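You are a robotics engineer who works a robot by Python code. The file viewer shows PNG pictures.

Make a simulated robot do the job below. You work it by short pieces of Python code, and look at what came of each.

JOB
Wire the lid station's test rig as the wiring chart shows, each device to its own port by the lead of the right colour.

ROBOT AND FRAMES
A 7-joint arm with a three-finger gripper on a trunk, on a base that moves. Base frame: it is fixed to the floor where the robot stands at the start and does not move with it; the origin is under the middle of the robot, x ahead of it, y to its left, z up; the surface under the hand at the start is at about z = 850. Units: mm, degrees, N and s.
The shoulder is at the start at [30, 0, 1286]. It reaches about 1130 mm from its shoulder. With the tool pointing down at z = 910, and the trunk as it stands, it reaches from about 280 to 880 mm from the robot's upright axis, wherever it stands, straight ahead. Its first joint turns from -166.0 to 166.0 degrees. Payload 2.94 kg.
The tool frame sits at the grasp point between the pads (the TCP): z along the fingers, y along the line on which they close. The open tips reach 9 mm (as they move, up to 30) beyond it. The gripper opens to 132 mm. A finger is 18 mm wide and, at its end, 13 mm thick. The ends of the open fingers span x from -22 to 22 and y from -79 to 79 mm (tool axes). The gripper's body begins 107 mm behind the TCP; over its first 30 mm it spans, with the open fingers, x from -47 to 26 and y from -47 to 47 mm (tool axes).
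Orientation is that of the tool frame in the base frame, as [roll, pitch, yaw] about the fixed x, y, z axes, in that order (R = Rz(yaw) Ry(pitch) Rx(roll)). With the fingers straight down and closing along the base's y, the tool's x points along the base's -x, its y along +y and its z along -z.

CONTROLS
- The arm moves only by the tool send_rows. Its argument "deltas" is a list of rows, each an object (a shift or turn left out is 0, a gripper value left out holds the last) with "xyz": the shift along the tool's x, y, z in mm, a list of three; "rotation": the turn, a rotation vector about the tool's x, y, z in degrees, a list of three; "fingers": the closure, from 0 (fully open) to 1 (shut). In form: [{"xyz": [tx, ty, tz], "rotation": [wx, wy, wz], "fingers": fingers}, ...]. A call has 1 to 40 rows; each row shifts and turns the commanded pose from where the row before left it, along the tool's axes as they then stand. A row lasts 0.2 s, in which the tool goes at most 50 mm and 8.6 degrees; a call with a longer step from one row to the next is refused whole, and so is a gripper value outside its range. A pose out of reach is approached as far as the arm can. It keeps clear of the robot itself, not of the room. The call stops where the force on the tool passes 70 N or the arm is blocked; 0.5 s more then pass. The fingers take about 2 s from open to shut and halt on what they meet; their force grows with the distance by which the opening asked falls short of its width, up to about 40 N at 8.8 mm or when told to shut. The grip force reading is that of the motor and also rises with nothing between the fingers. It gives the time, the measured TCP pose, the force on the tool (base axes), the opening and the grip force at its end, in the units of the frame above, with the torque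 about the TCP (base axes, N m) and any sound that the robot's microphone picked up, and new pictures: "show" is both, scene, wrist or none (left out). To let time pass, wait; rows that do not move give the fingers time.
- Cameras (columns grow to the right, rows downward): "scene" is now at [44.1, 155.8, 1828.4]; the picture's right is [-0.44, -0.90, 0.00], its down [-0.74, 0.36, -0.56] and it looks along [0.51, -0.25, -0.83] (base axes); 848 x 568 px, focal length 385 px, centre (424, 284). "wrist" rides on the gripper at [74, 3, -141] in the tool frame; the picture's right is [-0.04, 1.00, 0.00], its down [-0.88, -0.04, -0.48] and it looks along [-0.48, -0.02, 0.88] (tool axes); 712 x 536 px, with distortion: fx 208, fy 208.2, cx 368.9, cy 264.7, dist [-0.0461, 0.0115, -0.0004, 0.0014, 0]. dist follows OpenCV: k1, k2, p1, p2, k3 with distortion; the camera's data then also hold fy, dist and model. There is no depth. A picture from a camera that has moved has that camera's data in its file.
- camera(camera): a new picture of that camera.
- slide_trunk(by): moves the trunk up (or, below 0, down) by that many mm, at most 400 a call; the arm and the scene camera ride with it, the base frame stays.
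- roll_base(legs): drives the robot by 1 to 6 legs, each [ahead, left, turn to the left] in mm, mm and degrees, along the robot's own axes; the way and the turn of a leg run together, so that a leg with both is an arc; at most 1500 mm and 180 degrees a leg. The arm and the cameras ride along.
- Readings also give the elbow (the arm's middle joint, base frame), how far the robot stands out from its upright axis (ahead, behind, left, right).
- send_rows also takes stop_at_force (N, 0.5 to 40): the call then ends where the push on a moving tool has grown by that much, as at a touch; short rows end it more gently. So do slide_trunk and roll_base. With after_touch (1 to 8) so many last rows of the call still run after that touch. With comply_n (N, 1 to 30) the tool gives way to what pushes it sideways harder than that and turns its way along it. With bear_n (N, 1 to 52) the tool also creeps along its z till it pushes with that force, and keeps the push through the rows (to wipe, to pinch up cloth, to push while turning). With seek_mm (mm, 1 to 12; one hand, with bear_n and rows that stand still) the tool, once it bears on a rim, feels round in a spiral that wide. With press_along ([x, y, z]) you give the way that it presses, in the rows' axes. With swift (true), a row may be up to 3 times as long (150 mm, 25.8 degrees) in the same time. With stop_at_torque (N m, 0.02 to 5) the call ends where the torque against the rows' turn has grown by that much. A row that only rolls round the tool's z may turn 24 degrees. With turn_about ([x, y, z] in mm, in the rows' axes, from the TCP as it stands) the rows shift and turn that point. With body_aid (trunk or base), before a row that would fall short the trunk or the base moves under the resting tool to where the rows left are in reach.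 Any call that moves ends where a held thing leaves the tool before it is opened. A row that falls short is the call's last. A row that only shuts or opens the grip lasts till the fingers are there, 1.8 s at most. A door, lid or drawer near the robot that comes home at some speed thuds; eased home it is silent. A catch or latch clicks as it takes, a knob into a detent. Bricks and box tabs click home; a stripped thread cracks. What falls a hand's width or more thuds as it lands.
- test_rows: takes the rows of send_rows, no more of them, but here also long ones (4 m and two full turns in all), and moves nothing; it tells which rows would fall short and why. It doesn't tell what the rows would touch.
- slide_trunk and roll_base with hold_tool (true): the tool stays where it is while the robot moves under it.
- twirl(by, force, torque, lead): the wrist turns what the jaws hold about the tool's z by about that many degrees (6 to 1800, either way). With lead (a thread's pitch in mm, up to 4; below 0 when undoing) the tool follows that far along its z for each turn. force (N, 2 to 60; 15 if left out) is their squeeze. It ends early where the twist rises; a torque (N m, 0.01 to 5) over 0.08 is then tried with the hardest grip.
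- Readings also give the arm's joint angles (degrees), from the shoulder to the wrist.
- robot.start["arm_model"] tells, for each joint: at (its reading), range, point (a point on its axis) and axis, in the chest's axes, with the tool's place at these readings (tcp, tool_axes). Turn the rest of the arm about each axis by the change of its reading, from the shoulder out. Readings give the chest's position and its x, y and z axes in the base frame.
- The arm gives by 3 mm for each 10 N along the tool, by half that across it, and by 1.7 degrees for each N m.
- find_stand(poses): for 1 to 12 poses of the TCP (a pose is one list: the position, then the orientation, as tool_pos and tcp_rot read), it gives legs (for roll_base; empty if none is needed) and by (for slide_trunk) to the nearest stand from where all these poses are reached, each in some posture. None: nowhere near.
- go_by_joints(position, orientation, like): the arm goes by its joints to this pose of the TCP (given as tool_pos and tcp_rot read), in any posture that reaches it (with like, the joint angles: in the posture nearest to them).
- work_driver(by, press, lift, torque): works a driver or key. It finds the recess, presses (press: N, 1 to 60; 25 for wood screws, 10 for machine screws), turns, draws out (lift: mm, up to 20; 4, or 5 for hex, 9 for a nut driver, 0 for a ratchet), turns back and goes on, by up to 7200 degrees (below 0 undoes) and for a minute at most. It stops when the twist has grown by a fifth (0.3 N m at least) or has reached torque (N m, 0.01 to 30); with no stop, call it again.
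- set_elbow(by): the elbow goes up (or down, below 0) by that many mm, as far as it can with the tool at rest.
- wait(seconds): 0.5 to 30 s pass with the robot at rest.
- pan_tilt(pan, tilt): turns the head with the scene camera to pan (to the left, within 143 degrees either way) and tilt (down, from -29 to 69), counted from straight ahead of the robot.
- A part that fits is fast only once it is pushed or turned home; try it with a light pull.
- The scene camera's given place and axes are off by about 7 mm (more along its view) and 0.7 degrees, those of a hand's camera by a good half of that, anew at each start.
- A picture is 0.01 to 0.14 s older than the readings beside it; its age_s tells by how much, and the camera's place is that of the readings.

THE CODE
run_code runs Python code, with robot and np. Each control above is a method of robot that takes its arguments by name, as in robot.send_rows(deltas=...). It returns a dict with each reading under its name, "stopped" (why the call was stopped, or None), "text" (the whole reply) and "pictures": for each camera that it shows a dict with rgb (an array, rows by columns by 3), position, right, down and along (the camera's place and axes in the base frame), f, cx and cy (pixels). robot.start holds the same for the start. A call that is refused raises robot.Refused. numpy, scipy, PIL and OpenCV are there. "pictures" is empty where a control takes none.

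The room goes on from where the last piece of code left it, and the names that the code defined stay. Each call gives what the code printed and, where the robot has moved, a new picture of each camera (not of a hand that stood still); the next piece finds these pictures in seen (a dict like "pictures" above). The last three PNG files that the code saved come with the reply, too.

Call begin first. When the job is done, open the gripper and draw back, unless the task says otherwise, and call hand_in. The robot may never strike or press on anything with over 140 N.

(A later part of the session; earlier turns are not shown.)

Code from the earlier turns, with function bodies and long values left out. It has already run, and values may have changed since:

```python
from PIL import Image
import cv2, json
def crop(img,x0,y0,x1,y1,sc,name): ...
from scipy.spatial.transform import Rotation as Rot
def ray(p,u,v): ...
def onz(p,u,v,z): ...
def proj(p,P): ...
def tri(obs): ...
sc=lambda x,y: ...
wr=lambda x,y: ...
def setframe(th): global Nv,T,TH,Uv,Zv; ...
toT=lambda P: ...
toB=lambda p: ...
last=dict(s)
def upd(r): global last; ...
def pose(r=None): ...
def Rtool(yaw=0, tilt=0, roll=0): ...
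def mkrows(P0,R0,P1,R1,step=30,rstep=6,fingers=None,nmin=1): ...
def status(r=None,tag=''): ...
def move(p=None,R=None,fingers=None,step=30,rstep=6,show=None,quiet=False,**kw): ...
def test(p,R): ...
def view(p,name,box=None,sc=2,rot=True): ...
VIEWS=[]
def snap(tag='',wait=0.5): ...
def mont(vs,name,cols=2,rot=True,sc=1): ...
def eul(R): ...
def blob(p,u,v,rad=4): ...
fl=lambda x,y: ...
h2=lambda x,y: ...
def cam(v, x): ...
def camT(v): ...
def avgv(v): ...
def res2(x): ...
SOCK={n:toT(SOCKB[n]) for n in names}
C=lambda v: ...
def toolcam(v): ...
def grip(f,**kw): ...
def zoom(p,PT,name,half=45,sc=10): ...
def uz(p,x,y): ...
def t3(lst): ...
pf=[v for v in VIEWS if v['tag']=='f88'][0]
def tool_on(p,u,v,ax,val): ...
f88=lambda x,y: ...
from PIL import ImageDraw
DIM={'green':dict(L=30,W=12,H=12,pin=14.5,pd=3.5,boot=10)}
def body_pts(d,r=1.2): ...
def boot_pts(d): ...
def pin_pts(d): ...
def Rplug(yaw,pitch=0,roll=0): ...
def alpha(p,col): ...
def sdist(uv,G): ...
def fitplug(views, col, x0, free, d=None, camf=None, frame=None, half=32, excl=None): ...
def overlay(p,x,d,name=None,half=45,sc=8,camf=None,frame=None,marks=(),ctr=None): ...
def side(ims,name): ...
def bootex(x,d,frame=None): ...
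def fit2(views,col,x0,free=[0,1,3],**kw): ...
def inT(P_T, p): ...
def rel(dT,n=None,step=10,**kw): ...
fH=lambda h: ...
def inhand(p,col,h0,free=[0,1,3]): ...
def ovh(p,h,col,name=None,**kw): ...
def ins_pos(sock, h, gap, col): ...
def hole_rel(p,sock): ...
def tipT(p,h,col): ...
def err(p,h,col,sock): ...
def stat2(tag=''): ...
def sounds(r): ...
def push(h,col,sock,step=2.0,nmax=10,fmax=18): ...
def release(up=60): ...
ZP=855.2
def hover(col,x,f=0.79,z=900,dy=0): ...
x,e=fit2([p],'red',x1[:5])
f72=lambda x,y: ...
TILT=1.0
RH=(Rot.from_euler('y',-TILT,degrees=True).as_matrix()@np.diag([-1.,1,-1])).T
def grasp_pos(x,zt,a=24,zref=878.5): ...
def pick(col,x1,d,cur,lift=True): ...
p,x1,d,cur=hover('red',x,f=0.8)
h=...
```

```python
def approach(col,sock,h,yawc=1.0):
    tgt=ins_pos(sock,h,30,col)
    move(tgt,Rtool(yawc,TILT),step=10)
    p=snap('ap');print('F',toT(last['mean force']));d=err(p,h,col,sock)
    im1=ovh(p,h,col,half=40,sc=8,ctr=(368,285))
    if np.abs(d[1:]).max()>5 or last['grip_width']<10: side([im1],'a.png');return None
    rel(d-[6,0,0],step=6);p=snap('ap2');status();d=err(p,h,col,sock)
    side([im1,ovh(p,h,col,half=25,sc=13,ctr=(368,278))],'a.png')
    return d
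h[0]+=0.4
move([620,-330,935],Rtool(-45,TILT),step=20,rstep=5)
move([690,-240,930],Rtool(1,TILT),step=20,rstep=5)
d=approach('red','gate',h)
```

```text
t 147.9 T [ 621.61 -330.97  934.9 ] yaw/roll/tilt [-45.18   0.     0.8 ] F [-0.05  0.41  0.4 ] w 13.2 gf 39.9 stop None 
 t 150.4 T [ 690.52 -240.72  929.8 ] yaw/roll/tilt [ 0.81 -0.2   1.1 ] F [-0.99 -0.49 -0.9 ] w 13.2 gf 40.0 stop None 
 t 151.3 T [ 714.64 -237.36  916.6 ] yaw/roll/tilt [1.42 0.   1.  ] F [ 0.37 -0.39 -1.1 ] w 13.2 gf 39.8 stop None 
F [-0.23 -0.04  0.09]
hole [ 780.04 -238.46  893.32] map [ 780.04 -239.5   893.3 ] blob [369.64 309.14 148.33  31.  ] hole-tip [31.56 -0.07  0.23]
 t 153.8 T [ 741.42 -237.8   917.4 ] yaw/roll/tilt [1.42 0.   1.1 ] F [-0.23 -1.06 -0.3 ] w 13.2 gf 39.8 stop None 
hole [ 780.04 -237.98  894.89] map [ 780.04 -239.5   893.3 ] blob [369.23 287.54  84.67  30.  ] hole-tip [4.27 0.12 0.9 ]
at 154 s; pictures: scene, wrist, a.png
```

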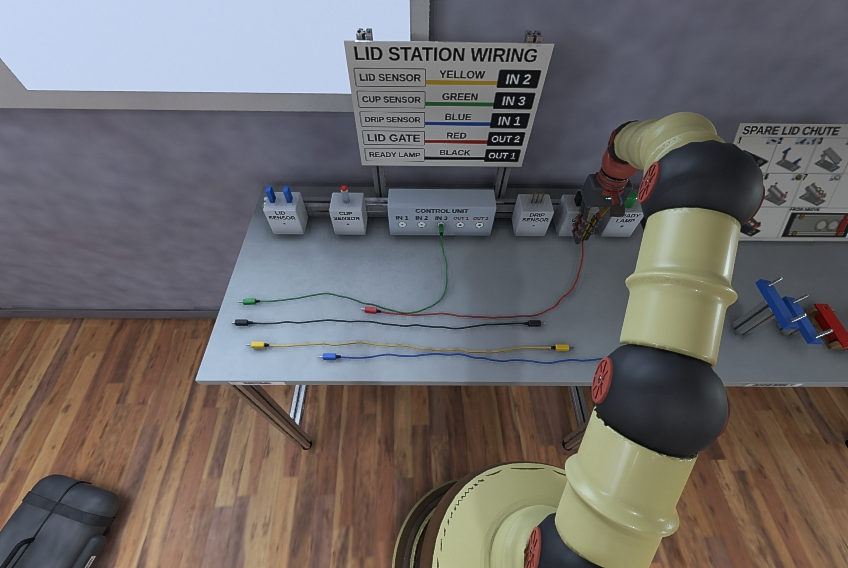

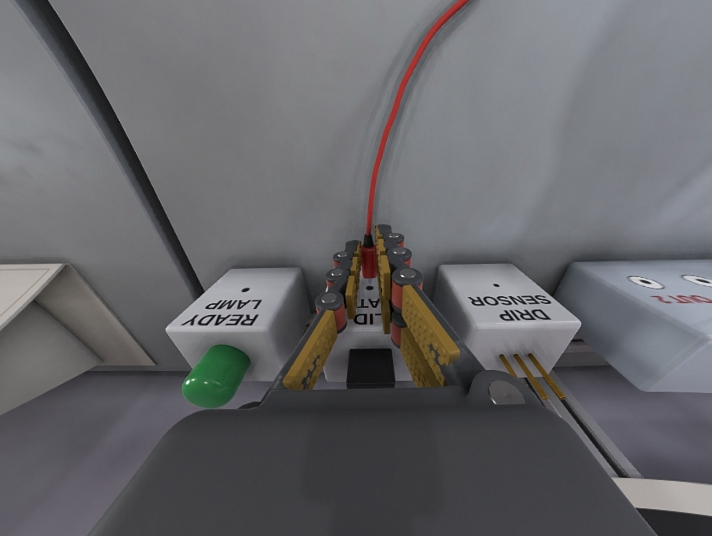

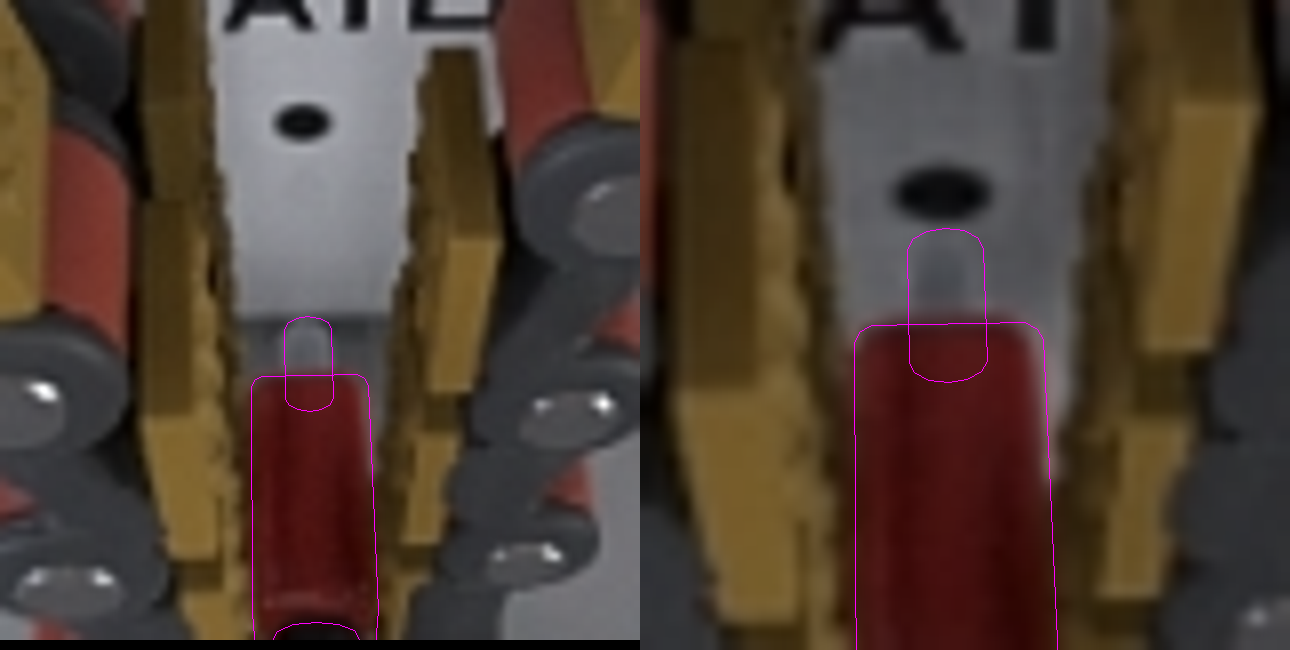

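```python
def enter(h,col,sock,d,dz=0.0):
    r=rel([d[0]+3,d[1]*0.7,dz],n=10,stop_at_force=6);print(sounds(r));p=snap('ent');F=toT(last['mean force']);t=tipT(p,h,col)-SOCK[sock];print('entered',t,'F',F);return t,F,p
t,F,p=enter(h,'red','gate',d,0.2)
if t[0]>1.5: p=push(h,'red','gate',nmax=9,fmax=16)
view(p,'b.png',(338,245,398,305),14)
```

```text
[]
entered [0.48 0.98 1.13] F [-2.78 -2.96  0.91]
at 157 s; pictures: scene, wrist, b.png
```

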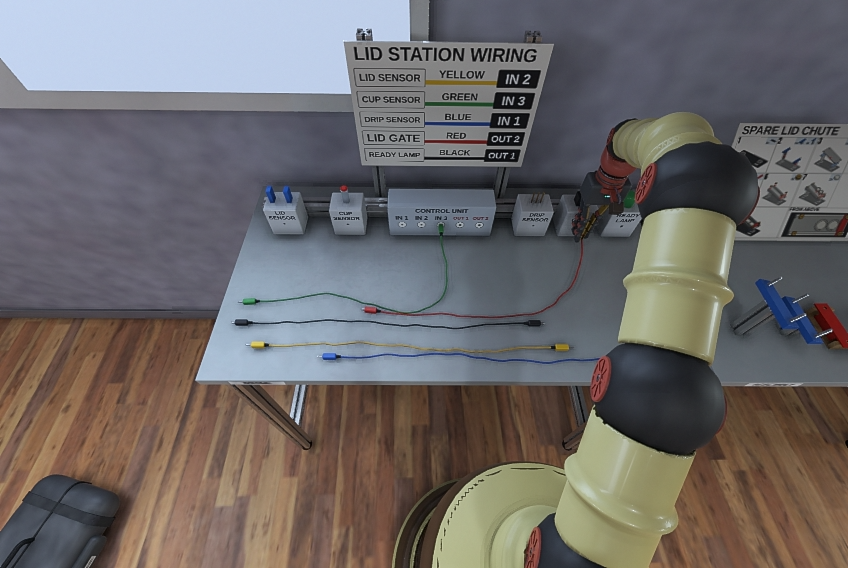

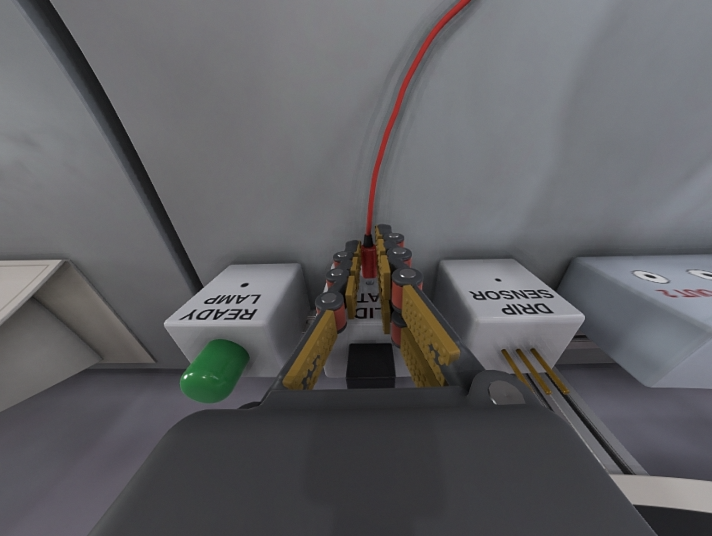

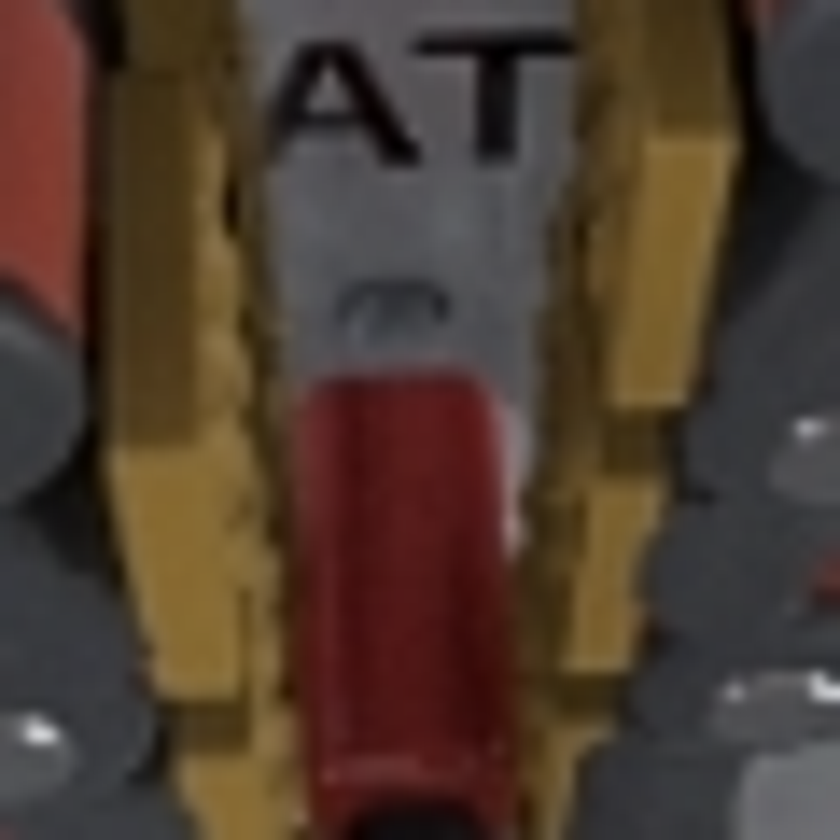

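```python
def push(h,col,sock,step=2.0,nmax=14,fmax=17):
    snapd=False
    for i in range(nmax):
        F=toT(last['mean force'])
        lat=np.where(np.abs(F[1:])>1.2,F[1:]*[0.1,0.12],0)
        r=rel([step,lat[0],lat[1]],n=2);s_=sounds(r);p=snap('push');s_+=sounds(last)
        if any('snap' in q or 'click' in q for q in s_): snapd=True
        F=toT(last['mean force']);t=tipT(p,h,col)-SOCK[sock]
        print('depth/off',t,'F',F,'w',last['grip_width'],s_)
        if -F[0]>(fmax-3 if snapd else fmax+3) or np.abs(F[1:]).max()>10 or last['grip_width']<10: break
    return p,snapd
p,ok=push(h,'red','gate');print(ok)
view(p,'b.png',(338,245,398,305),14)
```

```text
depth/off [1.82 0.41 1.36] F [-4.93 -0.74  1.38] w 13.2 []
depth/off [3.46 0.68 0.46] F [-6.26 -2.19  0.79] w 13.2 []
depth/off [3.9  0.13 1.45] F [-10.17  -0.25   2.04] w 13.2 []
depth/off [7.47 0.3  0.65] F [-8.5  -2.34  0.98] w 13.2 ['heard: snap']
depth/off [8.99 1.11 0.57] F [-8.89 -1.39  0.91] w 13.2 []
depth/off [9.17 0.65 0.18] F [-14.37  -0.3    2.35] w 13.2 []
True
at 163 s; pictures: scene, wrist, b.png
```

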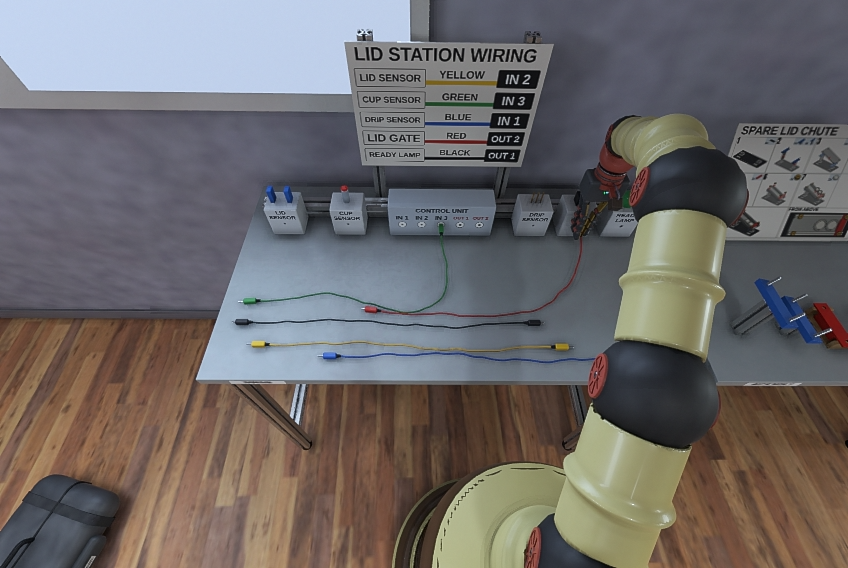

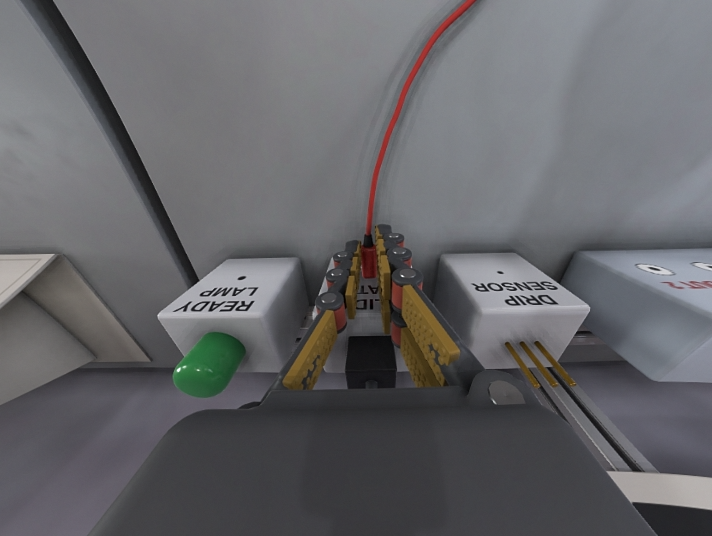

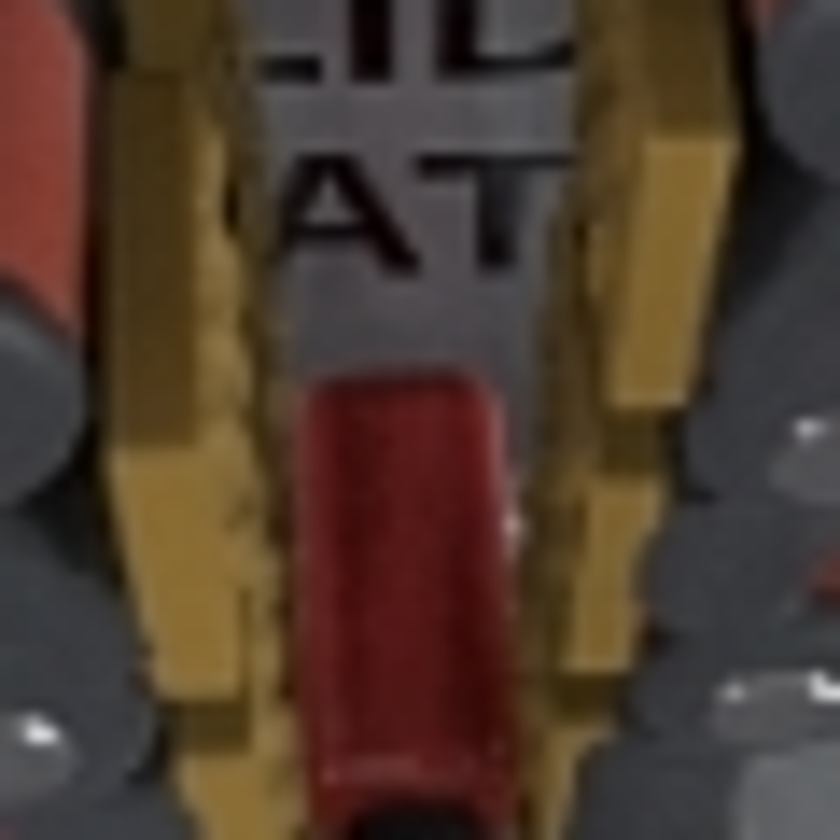

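```python
release(70)
p=snap('after');view(p,'b.png',(328,215,408,295),10)
move([620,0,1000],Rtool(30,TILT),step=40)
print(test([540,290,930],Rtool(90,TILT)))
move([538,295,930],Rtool(90,TILT),step=35,fingers=0.75);print(last['joint angles'])
p=snap('rl');x,e=fit2([p],'red',[538,337,ZP,90,0]);print(x,e)
overlay(p,x,DIM['red'],'a.png',half=60,sc=8)
```

```text
relax F [-8.11 -0.36  0.68] []
relax F [-5.06 -0.28  0.11] []
relax F [-1.97 -0.38 -0.08] []
[]
 t 167.6 T [ 755.69 -238.37  918.  ] yaw/roll/tilt [ 1.22 -0.    0.9 ] F [-0.36 -0.46  0.  ] w 30.1 gf 0.1 stop None 
[]
 t 169.9 T [ 731.75 -238.33  987.4 ] yaw/roll/tilt [1.22 0.   1.  ] F [-0.91 -0.14 -1.1 ] w 30.1 gf 0.1 stop None 
 t 172.8 T [ 619.55    1.52 1001.9 ] yaw/roll/tilt [29.92  0.1   1.2 ] F [ 0.48 -0.13 -0.7 ] w 30.1 gf 0.2 stop None 
every row is in reach
 t 175.6 T [536.64 292.43 928.5 ] yaw/roll/tilt [89.82  0.2   0.8 ] F [-0.44  0.58  0.1 ] w 32.8 gf 0.0 stop None 
[-29.8, 20.6, 21.7, 93.2, 1.2, 44.0, -61.1]
[535.81 319.94 855.2   83.68   0.    30.    13.    11.5 ] 0.16394695510670146
at 176 s; pictures: scene, wrist, b.png, a.png
```

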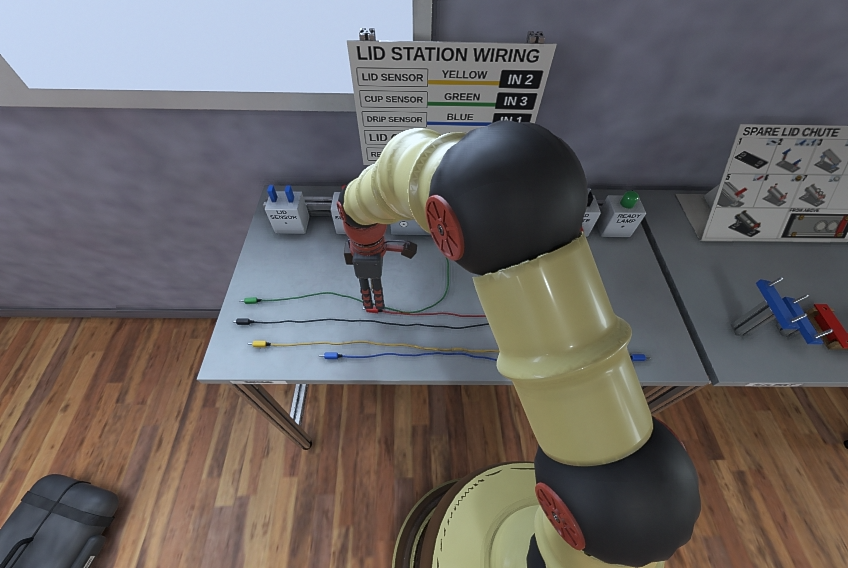

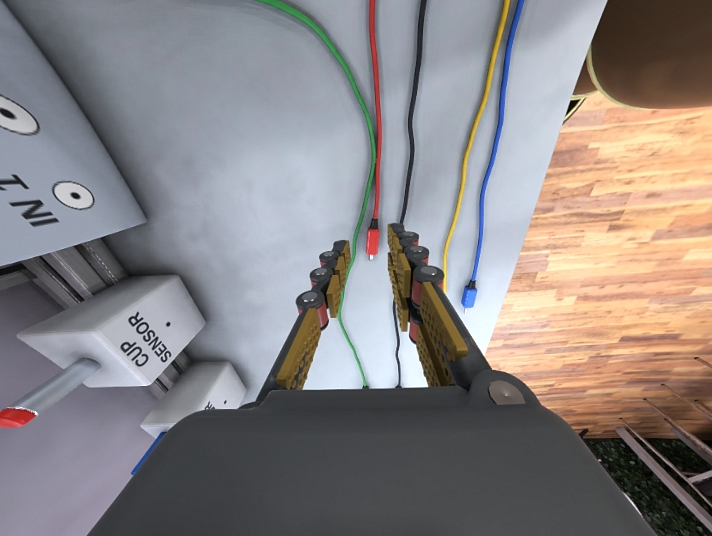

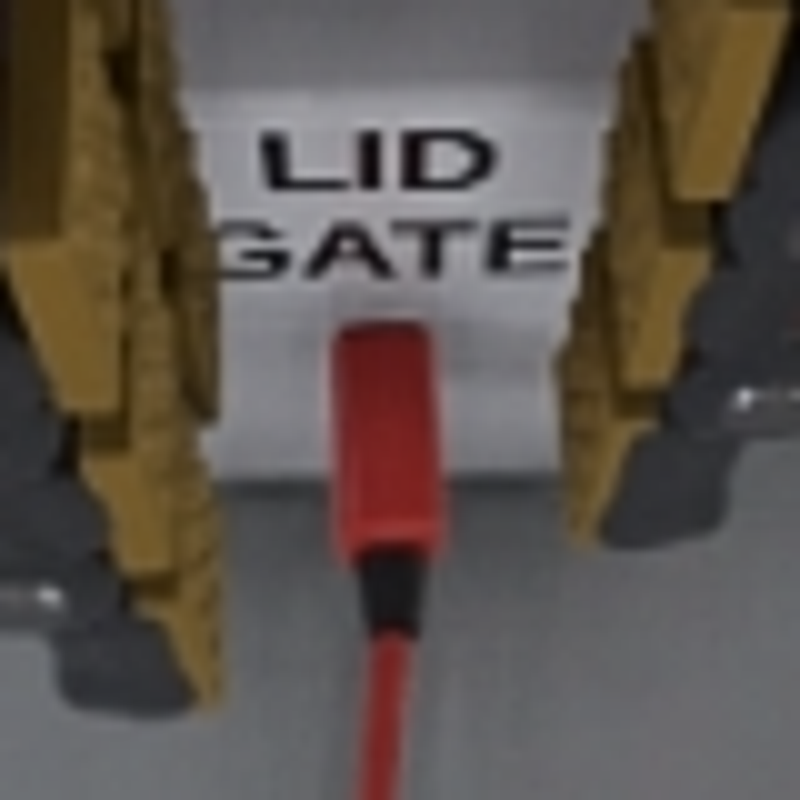

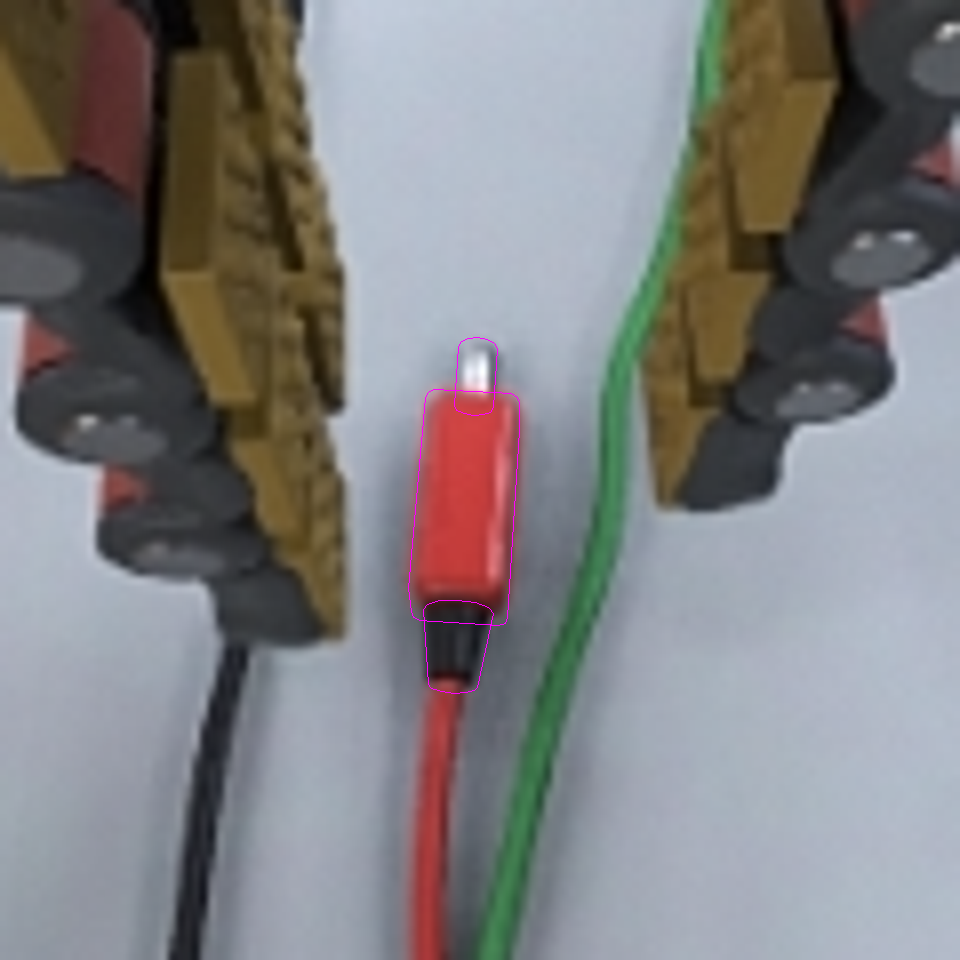

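```python
def topdown(p,x,name=None,fr=(-80,110),lr=(-60,60),sc=6,z=852,w=20,a=24,camf=None):
    c=(camf or C)(p);Rp=Rplug(x[3])
    f=np.arange(fr[1],fr[0],-1/sc);l=np.arange(lr[1],lr[0],-1/sc);L,Fw=np.meshgrid(l,f)
    pts=np.stack([Fw.ravel(),L.ravel(),0*L.ravel()],1)@Rp.T+[x[0],x[1],z]
    uv=proj(c,toB(pts)).astype(np.float32).reshape(*L.shape,2)
    im=Image.fromarray(cv2.remap(np.asarray(p['rgb']),uv[...,0],uv[...,1],cv2.INTER_CUBIC));D=ImageDraw.Draw(im)
    q=lambda f_,l_:((lr[1]-l_)*sc,(fr[1]-f_)*sc)
    for f_ in range(fr[0]//10*10,fr[1],10):
        D.line([q(f_,lr[1]),q(f_,lr[1]-3)],fill=(0,0,0));D.text(q(f_+1,lr[1]-4),str(f_),fill=(0,0,0))
    for l_ in range(lr[0]//10*10,lr[1],10):
        D.line([q(fr[1],l_),q(fr[0],l_)],fill=(150,150,150)) if l_%20==0 else None;D.text(q(fr[1],l_),str(l_),fill=(0,0,0))
    for f0,f1,l0,l1 in((-a-9,-a+9,-w/2-13,-w/2),(-a+4,-a+22,w/2,w/2+13),(-a-22,-a-4,w/2,w/2+13)):
        D.rectangle([q(f1,l1),q(f0,l0)],outline=(255,0,255))
    if name: im.save(name)
    return im
xr=x.copy()
move([540,370,930],Rtool(x[3],TILT),fingers=0.3);p2=snap('rl2')
side([topdown(p,xr),topdown(p2,xr)],'a.png')
```

```text
t 177.4 T [539.75 369.27 930.7 ] yaw/roll/tilt [83.92 -0.1   0.7 ] F [ 0.17  0.39 -0.2 ] w 91.9 gf 0.2 stop None
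at 178 s; pictures: scene, wrist, a.png
```

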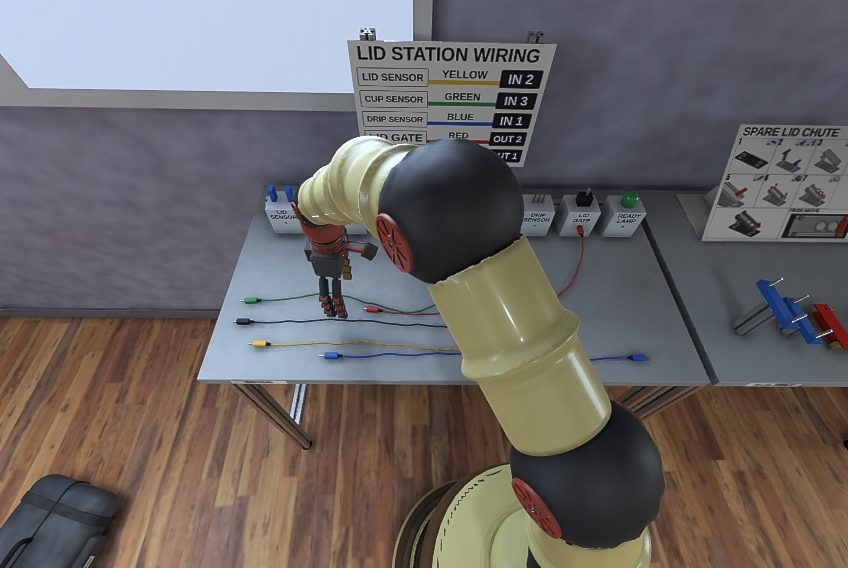

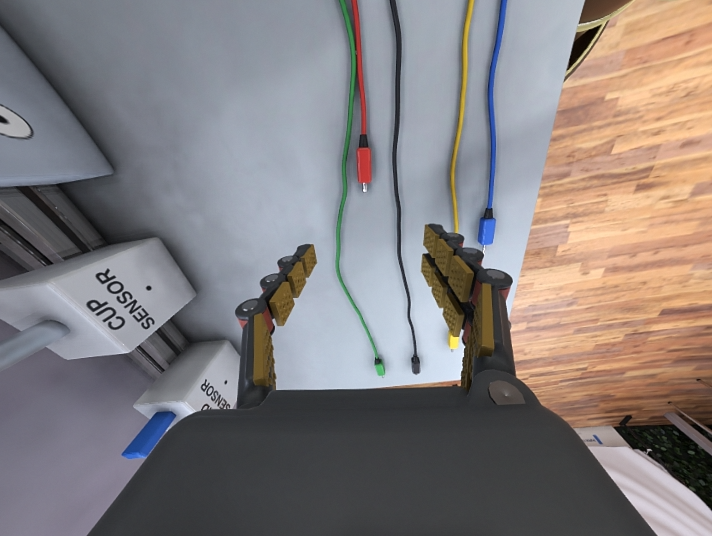

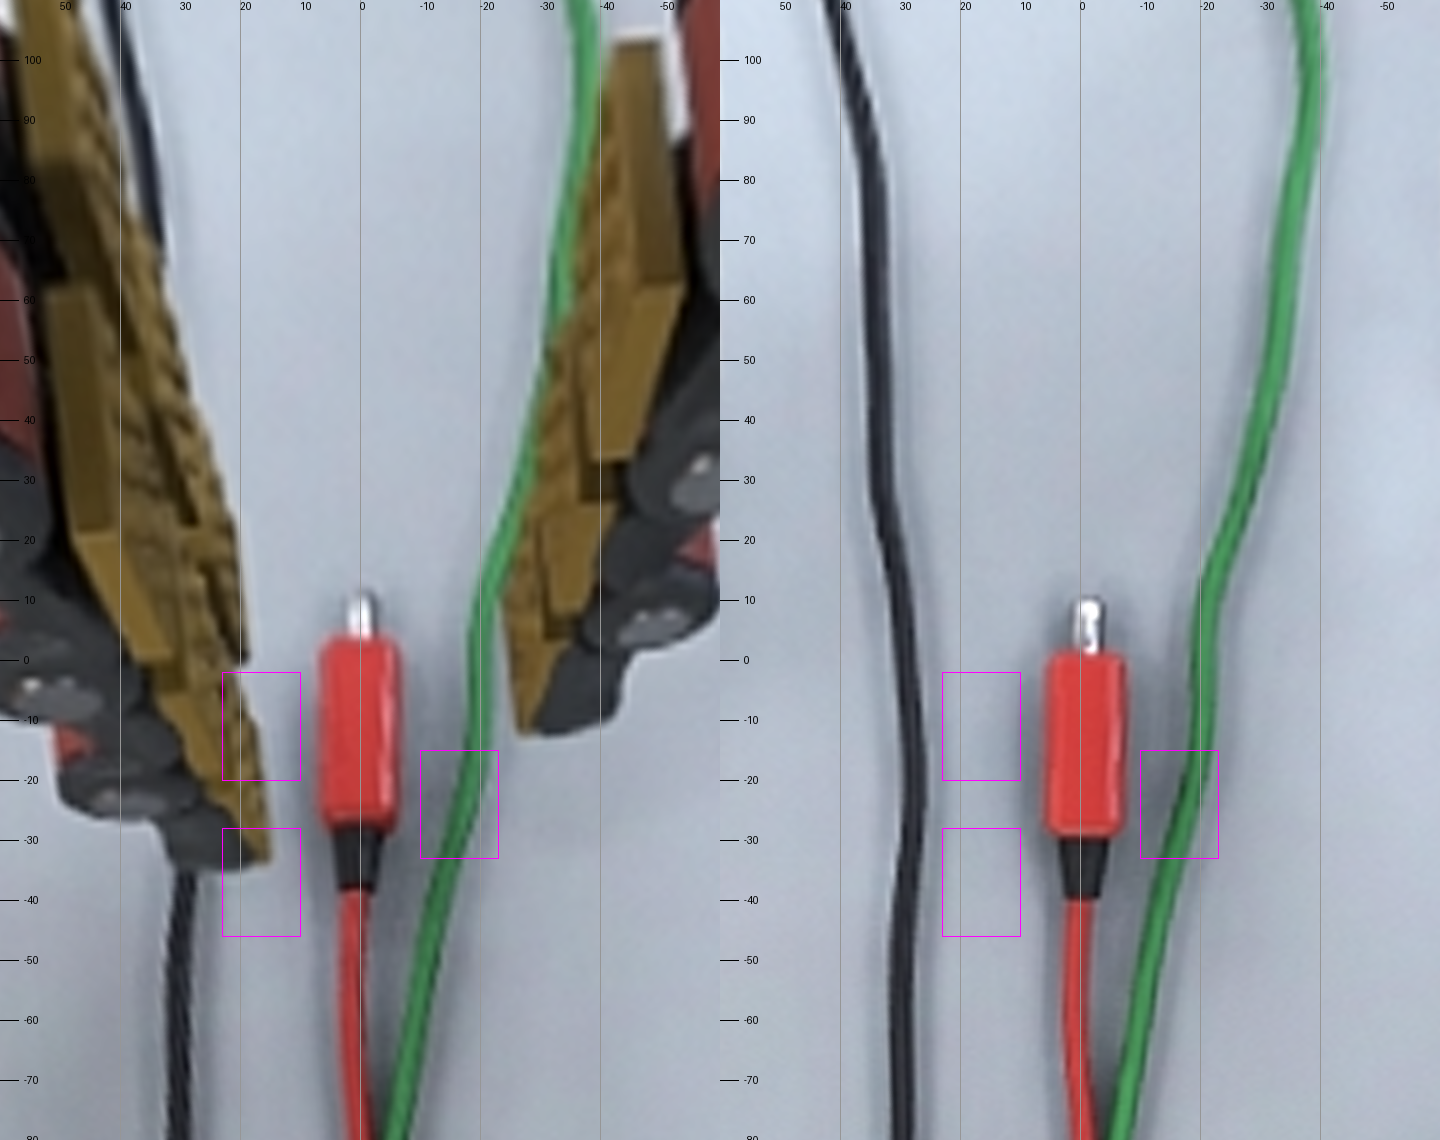

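```python
def PF(x,f,l,z): 
    v=Rplug(x[3])@[f,l,0];return np.array([x[0]+v[0],x[1]+v[1],z])
def dPF(x,f,l,z=0): return Rplug(x[3])@[f,l,z]
grip(0.86)
move(PF(xr,45,1,888),Rtool(xr[3],TILT),step=12)
r=rel([0,0,-13],n=18,stop_at_force=3);status()
if pose()[0][2]<880.8:
    rel([0,0,0.8]);r=rel(dPF(xr,0,-28),n=10,stop_at_force=6);status()
    rel(dPF(xr,0,10),n=3);rel([0,0,40]);
    p2=snap('rl3');x,e=fit2([p2],'red',xr[:5]);print(x,e);topdown(p2,x,'a.png')
```

```text
t 180.8 T [540.28 364.86 886.5 ] yaw/roll/tilt [84.01 -0.2   1.3 ] F [-0.84 -0.86  0.6 ] w 18.4 gf 0.0 stop None 
 t 184.4 T [542.15 364.73 879.7 ] yaw/roll/tilt [84.01 -0.2   1.3 ] F [-0.98  0.59  1.3 ] w 18.4 gf 0.0 stop stopped in row 15: the force on the tool changed by as much as was asked; the commanded pose now lies on the row's line, as far along as the tool got 
 t 187.1 T [569.01 361.32 880.8 ] yaw/roll/tilt [83.81 -0.4   1.2 ] F [-1.04 -0.08  0.1 ] w 18.4 gf 0.0 stop None 
[535.8  320.1  855.2   82.74   0.    30.    13.    11.5 ] 0.17284836670832235
at 190 s; pictures: scene, wrist, a.png
```

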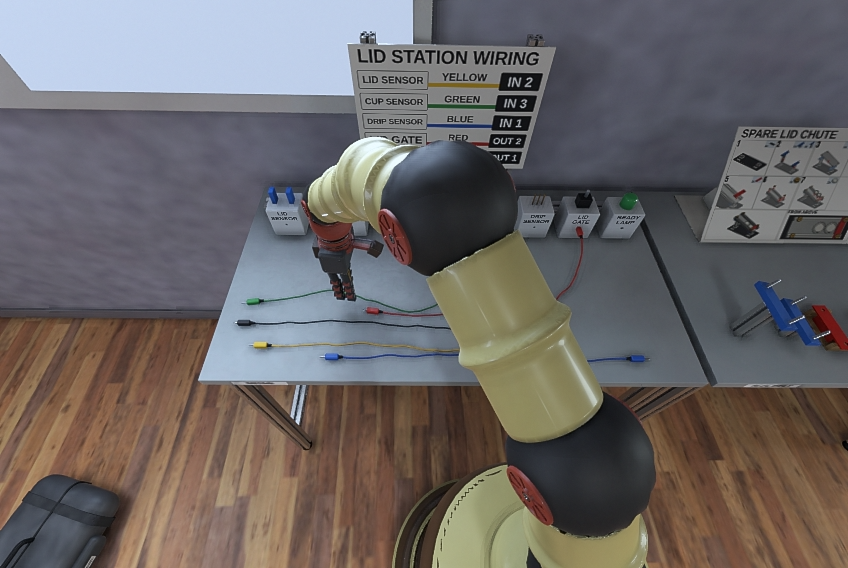

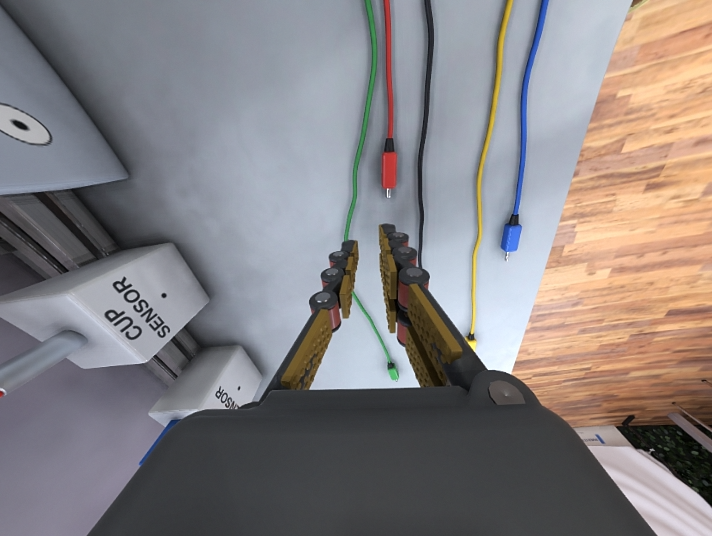

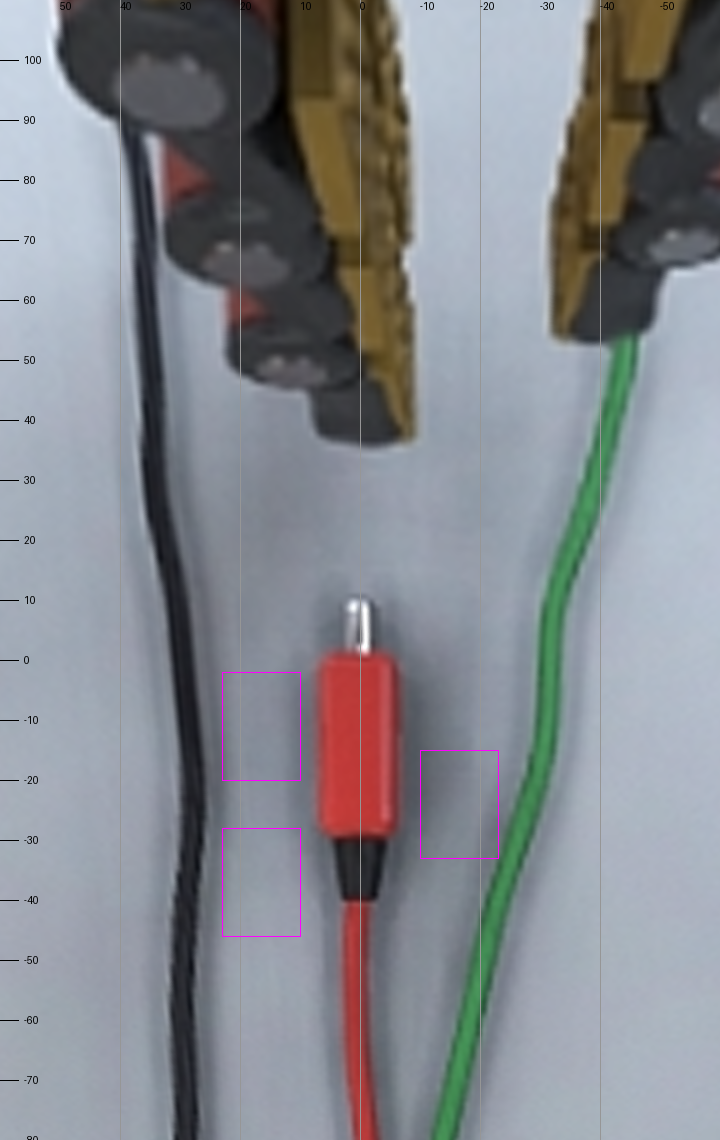

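```python
def pick(col,x1,d,cur,narrow=True):
    d=d.copy();d[2]=892-cur[2];rel(d,step=5)
    p=snap('pk');x1,e=fit2([p],col,x1[:5]);cur=toT(avgv(p)['P']);d=grasp_pos(x1,892,a=23.5)-cur-dPF(x1,0,-0.5);print('corr2',d)
    if np.linalg.norm(d[:2])>4: overlay(p,x1,DIM[col],'a.png');return None
    if np.linalg.norm(d[:2])>0.7: rel([d[0],d[1],0])
    r=rel([0,0,882.5-cur[2]],n=10,stop_at_force=3);status()
    if r['stopped']:
        print('early touch');p=snap('odd');overlay(p,x1,DIM[col],'a.png');return None
    if narrow: grip(0.872)
    r=rel([0,0,-8],n=14,stop_at_force=4);status()
    z=pose()[0][2]
    if z>881.0 or not r['stopped']:
        print('unexpected touch height',z);p=snap('odd');overlay(p,x1,DIM[col],'a.png');return None
    p0=snap('pre');print('F',last['mean force']);xa,e=fit2([p0],col,x1[:5])
    grip(1.0);p=snap('held',1.0);status();print('F',last['mean force'])
    hh=RH.T@inT(xa[:3],p0);print('h from table',hh)
    h,e=inhand(p,col,np.r_[hh[0],-0.7,hh[2],0,0]);print('h',h,e)
    rel([0,0,8],step=2);print('w',last['grip_width'])
    if last['grip_width']>10: rel([0,0,42],step=10)
    p2=snap('lift');status();h2_,e=inhand(p2,col,h);print('h lifted',h2_,e)
    side([overlay(p0,xa,DIM[col],half=36,sc=7),ovh(p,h,col,half=36,sc=7),ovh(p2,h,col,half=36,sc=7)],'a.png')
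    return h[:5]
move(grasp_pos(x,915),Rtool(x[3],TILT))
P0,R0=pose()
def hover(col,x,f=0.79,z=900,dy=0):
    x=np.array(x[:5],float);x[2]=ZP
    move(grasp_pos(x,z),Rtool(x[3],TILT),fingers=f,step=15)
    p=snap('hov');x1,e=fit2([p],col,x);print('fit',x1,e)
    if abs(x1[3]-x[3])>1.5:
        move(grasp_pos(x1,z),Rtool(x1[3],TILT),step=15);p=snap('hov');x1,e=fit2([p],col,x1[:5]);print('fit',x1,e)
    cur=toT(avgv(p)['P']);d=grasp_pos(x1,z,a=23.5)-cur;print('corr',d)
    return p,x1,d,cur
p,x1,d,cur=hover('red',x,f=None)
if np.linalg.norm(d)<4: h=pick('red',x1,d,cur,narrow=False)
```

```text
t 191.0 T [532.66 294.96 914.1 ] yaw/roll/tilt [82.62  0.3   1.3 ] F [ 0.14 -0.37  0.8 ] w 18.4 gf 0.0 stop None 
 t 191.7 T [531.14 295.56 899.6 ] yaw/roll/tilt [82.81 -0.2   0.7 ] F [-0.04 -0.45 -0.2 ] w 18.4 gf 0.1 stop None 
fit [536.43 319.45 855.2   81.76   0.    30.    13.    11.5 ] 0.1967504809289267
corr [ 1.19  0.39 -0.09]
corr2 [-1.07  0.58 -1.76]
 t 196.3 T [533.21 297.97 880.8 ] yaw/roll/tilt [82.71 -0.2   0.7 ] F [-0.3  -0.33 -0.1 ] w 18.4 gf 0.1 stop None 
 t 198.7 T [532.17 298.42 878.6 ] yaw/roll/tilt [82.71 -0.2   0.7 ] F [0.29 0.65 0.  ] w 18.4 gf 0.1 stop stopped in row 9: the force on the tool changed by as much as was asked; the commanded pose now lies on the row's line, as far along as the tool got 
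F [-0.24, 0.44, 0.33]
 t 201.3 T [532.08 298.39 878.7 ] yaw/roll/tilt [82.71 -0.2   0.6 ] F [ 0.55 -0.32 -0.2 ] w 12.8 gf 39.6 stop None 
F [-0.07, -0.32, 0.42]
h from table [ 22.58  -1.   -22.59]
h [ 22.64  -0.09 -22.59   0.72   0.    30.    13.    11.5 ] 0.27061431786263407
w 12.8
 t 204.5 T [530.76 298.2  927.7 ] yaw/roll/tilt [82.71 -0.2   0.7 ] F [ 0.63  0.03 -0.5 ] w 12.8 gf 40.1 stop None 
h lifted [ 22.66  -0.21 -22.59   0.5    0.    30.    13.    11.5 ] 0.2860328228117589
at 204 s; pictures: scene, wrist, a.png
```

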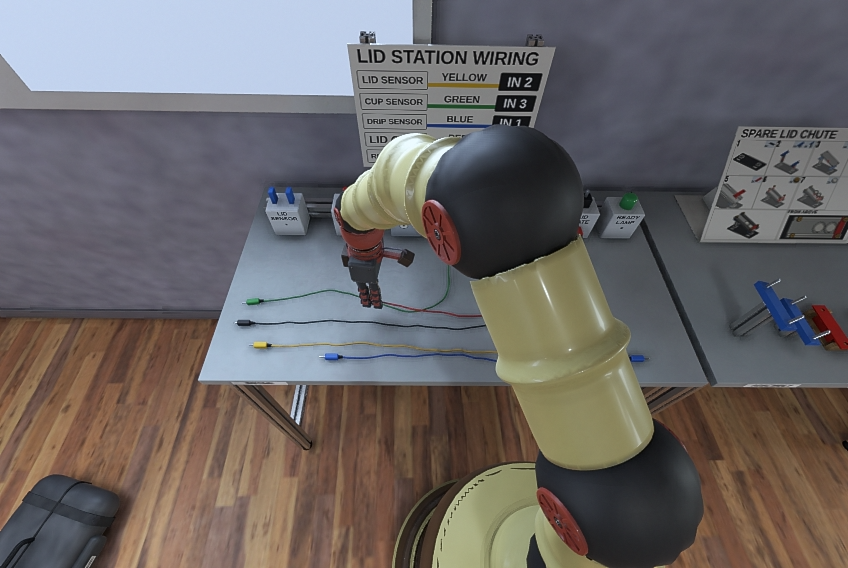

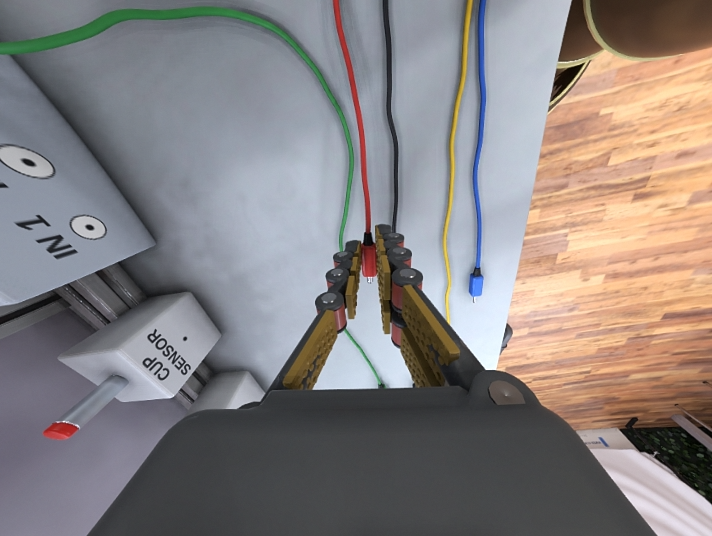

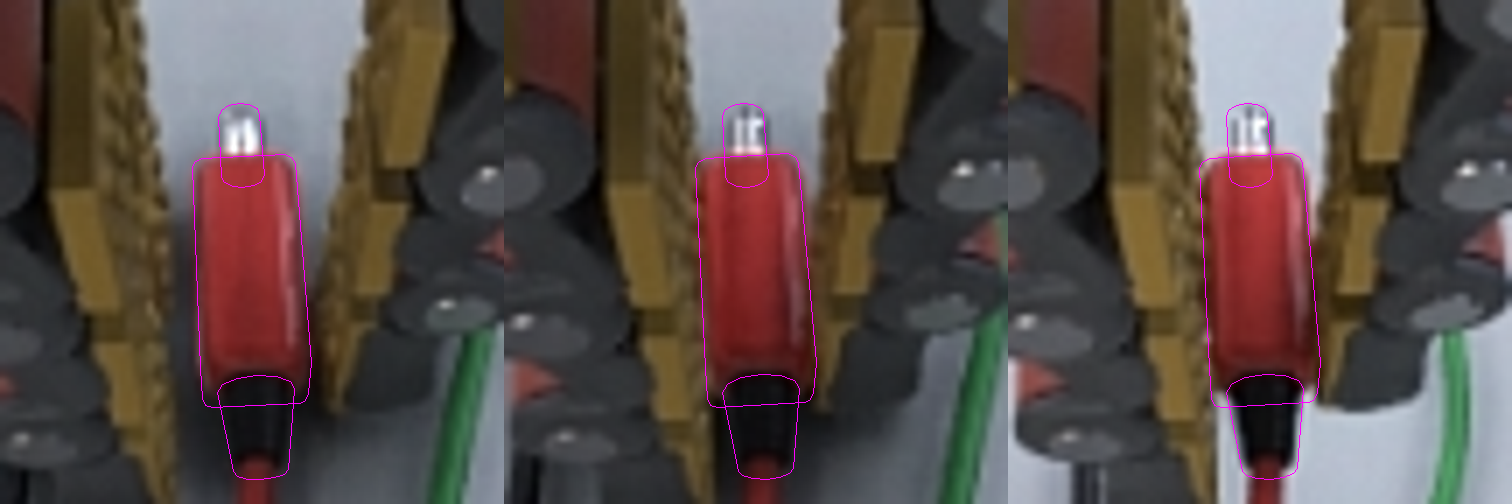

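```python
HZ=-23.5
h,e=inhand(VIEWS[-1],'red',[23.2,-0.6,HZ,0,0]);print(h);h=np.array([h[0],-0.6,HZ,-0.5,0])
move([590,240,980],Rtool(65,TILT),step=20,rstep=5)
move([670,110,980],Rtool(30,TILT),step=20,rstep=5)
move([695,28,945],Rtool(0.5,TILT),step=20,rstep=5)
d=approach('red','o2',h,0.5)
```

```text
[ 23.22  -0.24 -23.5    0.51   0.    30.    13.    11.5 ]
 t 205.9 T [590.77 239.22 981.1 ] yaw/roll/tilt [65.02  0.2   1.  ] F [0.56 0.22 0.5 ] w 12.8 gf 39.9 stop None 
 t 207.9 T [671.33 109.91 981.1 ] yaw/roll/tilt [30.11 -0.3   0.9 ] F [-0.47 -0.18  0.2 ] w 12.8 gf 40.5 stop None 
 t 209.6 T [693.11  27.29 944.4 ] yaw/roll/tilt [0.52 0.2  1.  ] F [ 0.21 -1.1  -0.3 ] w 13.2 gf 39.4 stop None 
 t 210.8 T [718.25  27.18 917.2 ] yaw/roll/tilt [0.62 0.1  1.  ] F [-0.12 -0.8  -0.3 ] w 13.2 gf 40.1 stop None 
F [ 0.28  0.28 -0.1 ]
hole [779.8   27.41 894.39] map [779.8   27.46 893.95] blob [370.41 306.11 164.33  33.  ] hole-tip [28.75 -0.21  0.44]
 t 212.9 T [739.95  27.66 918.8 ] yaw/roll/tilt [0.62 0.1  1.  ] F [-0.14  0.37  0.5 ] w 12.6 gf 40.4 stop None 
hole [779.8   27.67 894.49] map [779.8   27.46 893.95] blob [369.96 287.24 109.    33.  ] hole-tip [ 6.22  0.12 -0.35]
at 213 s; pictures: scene, wrist, a.png
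```

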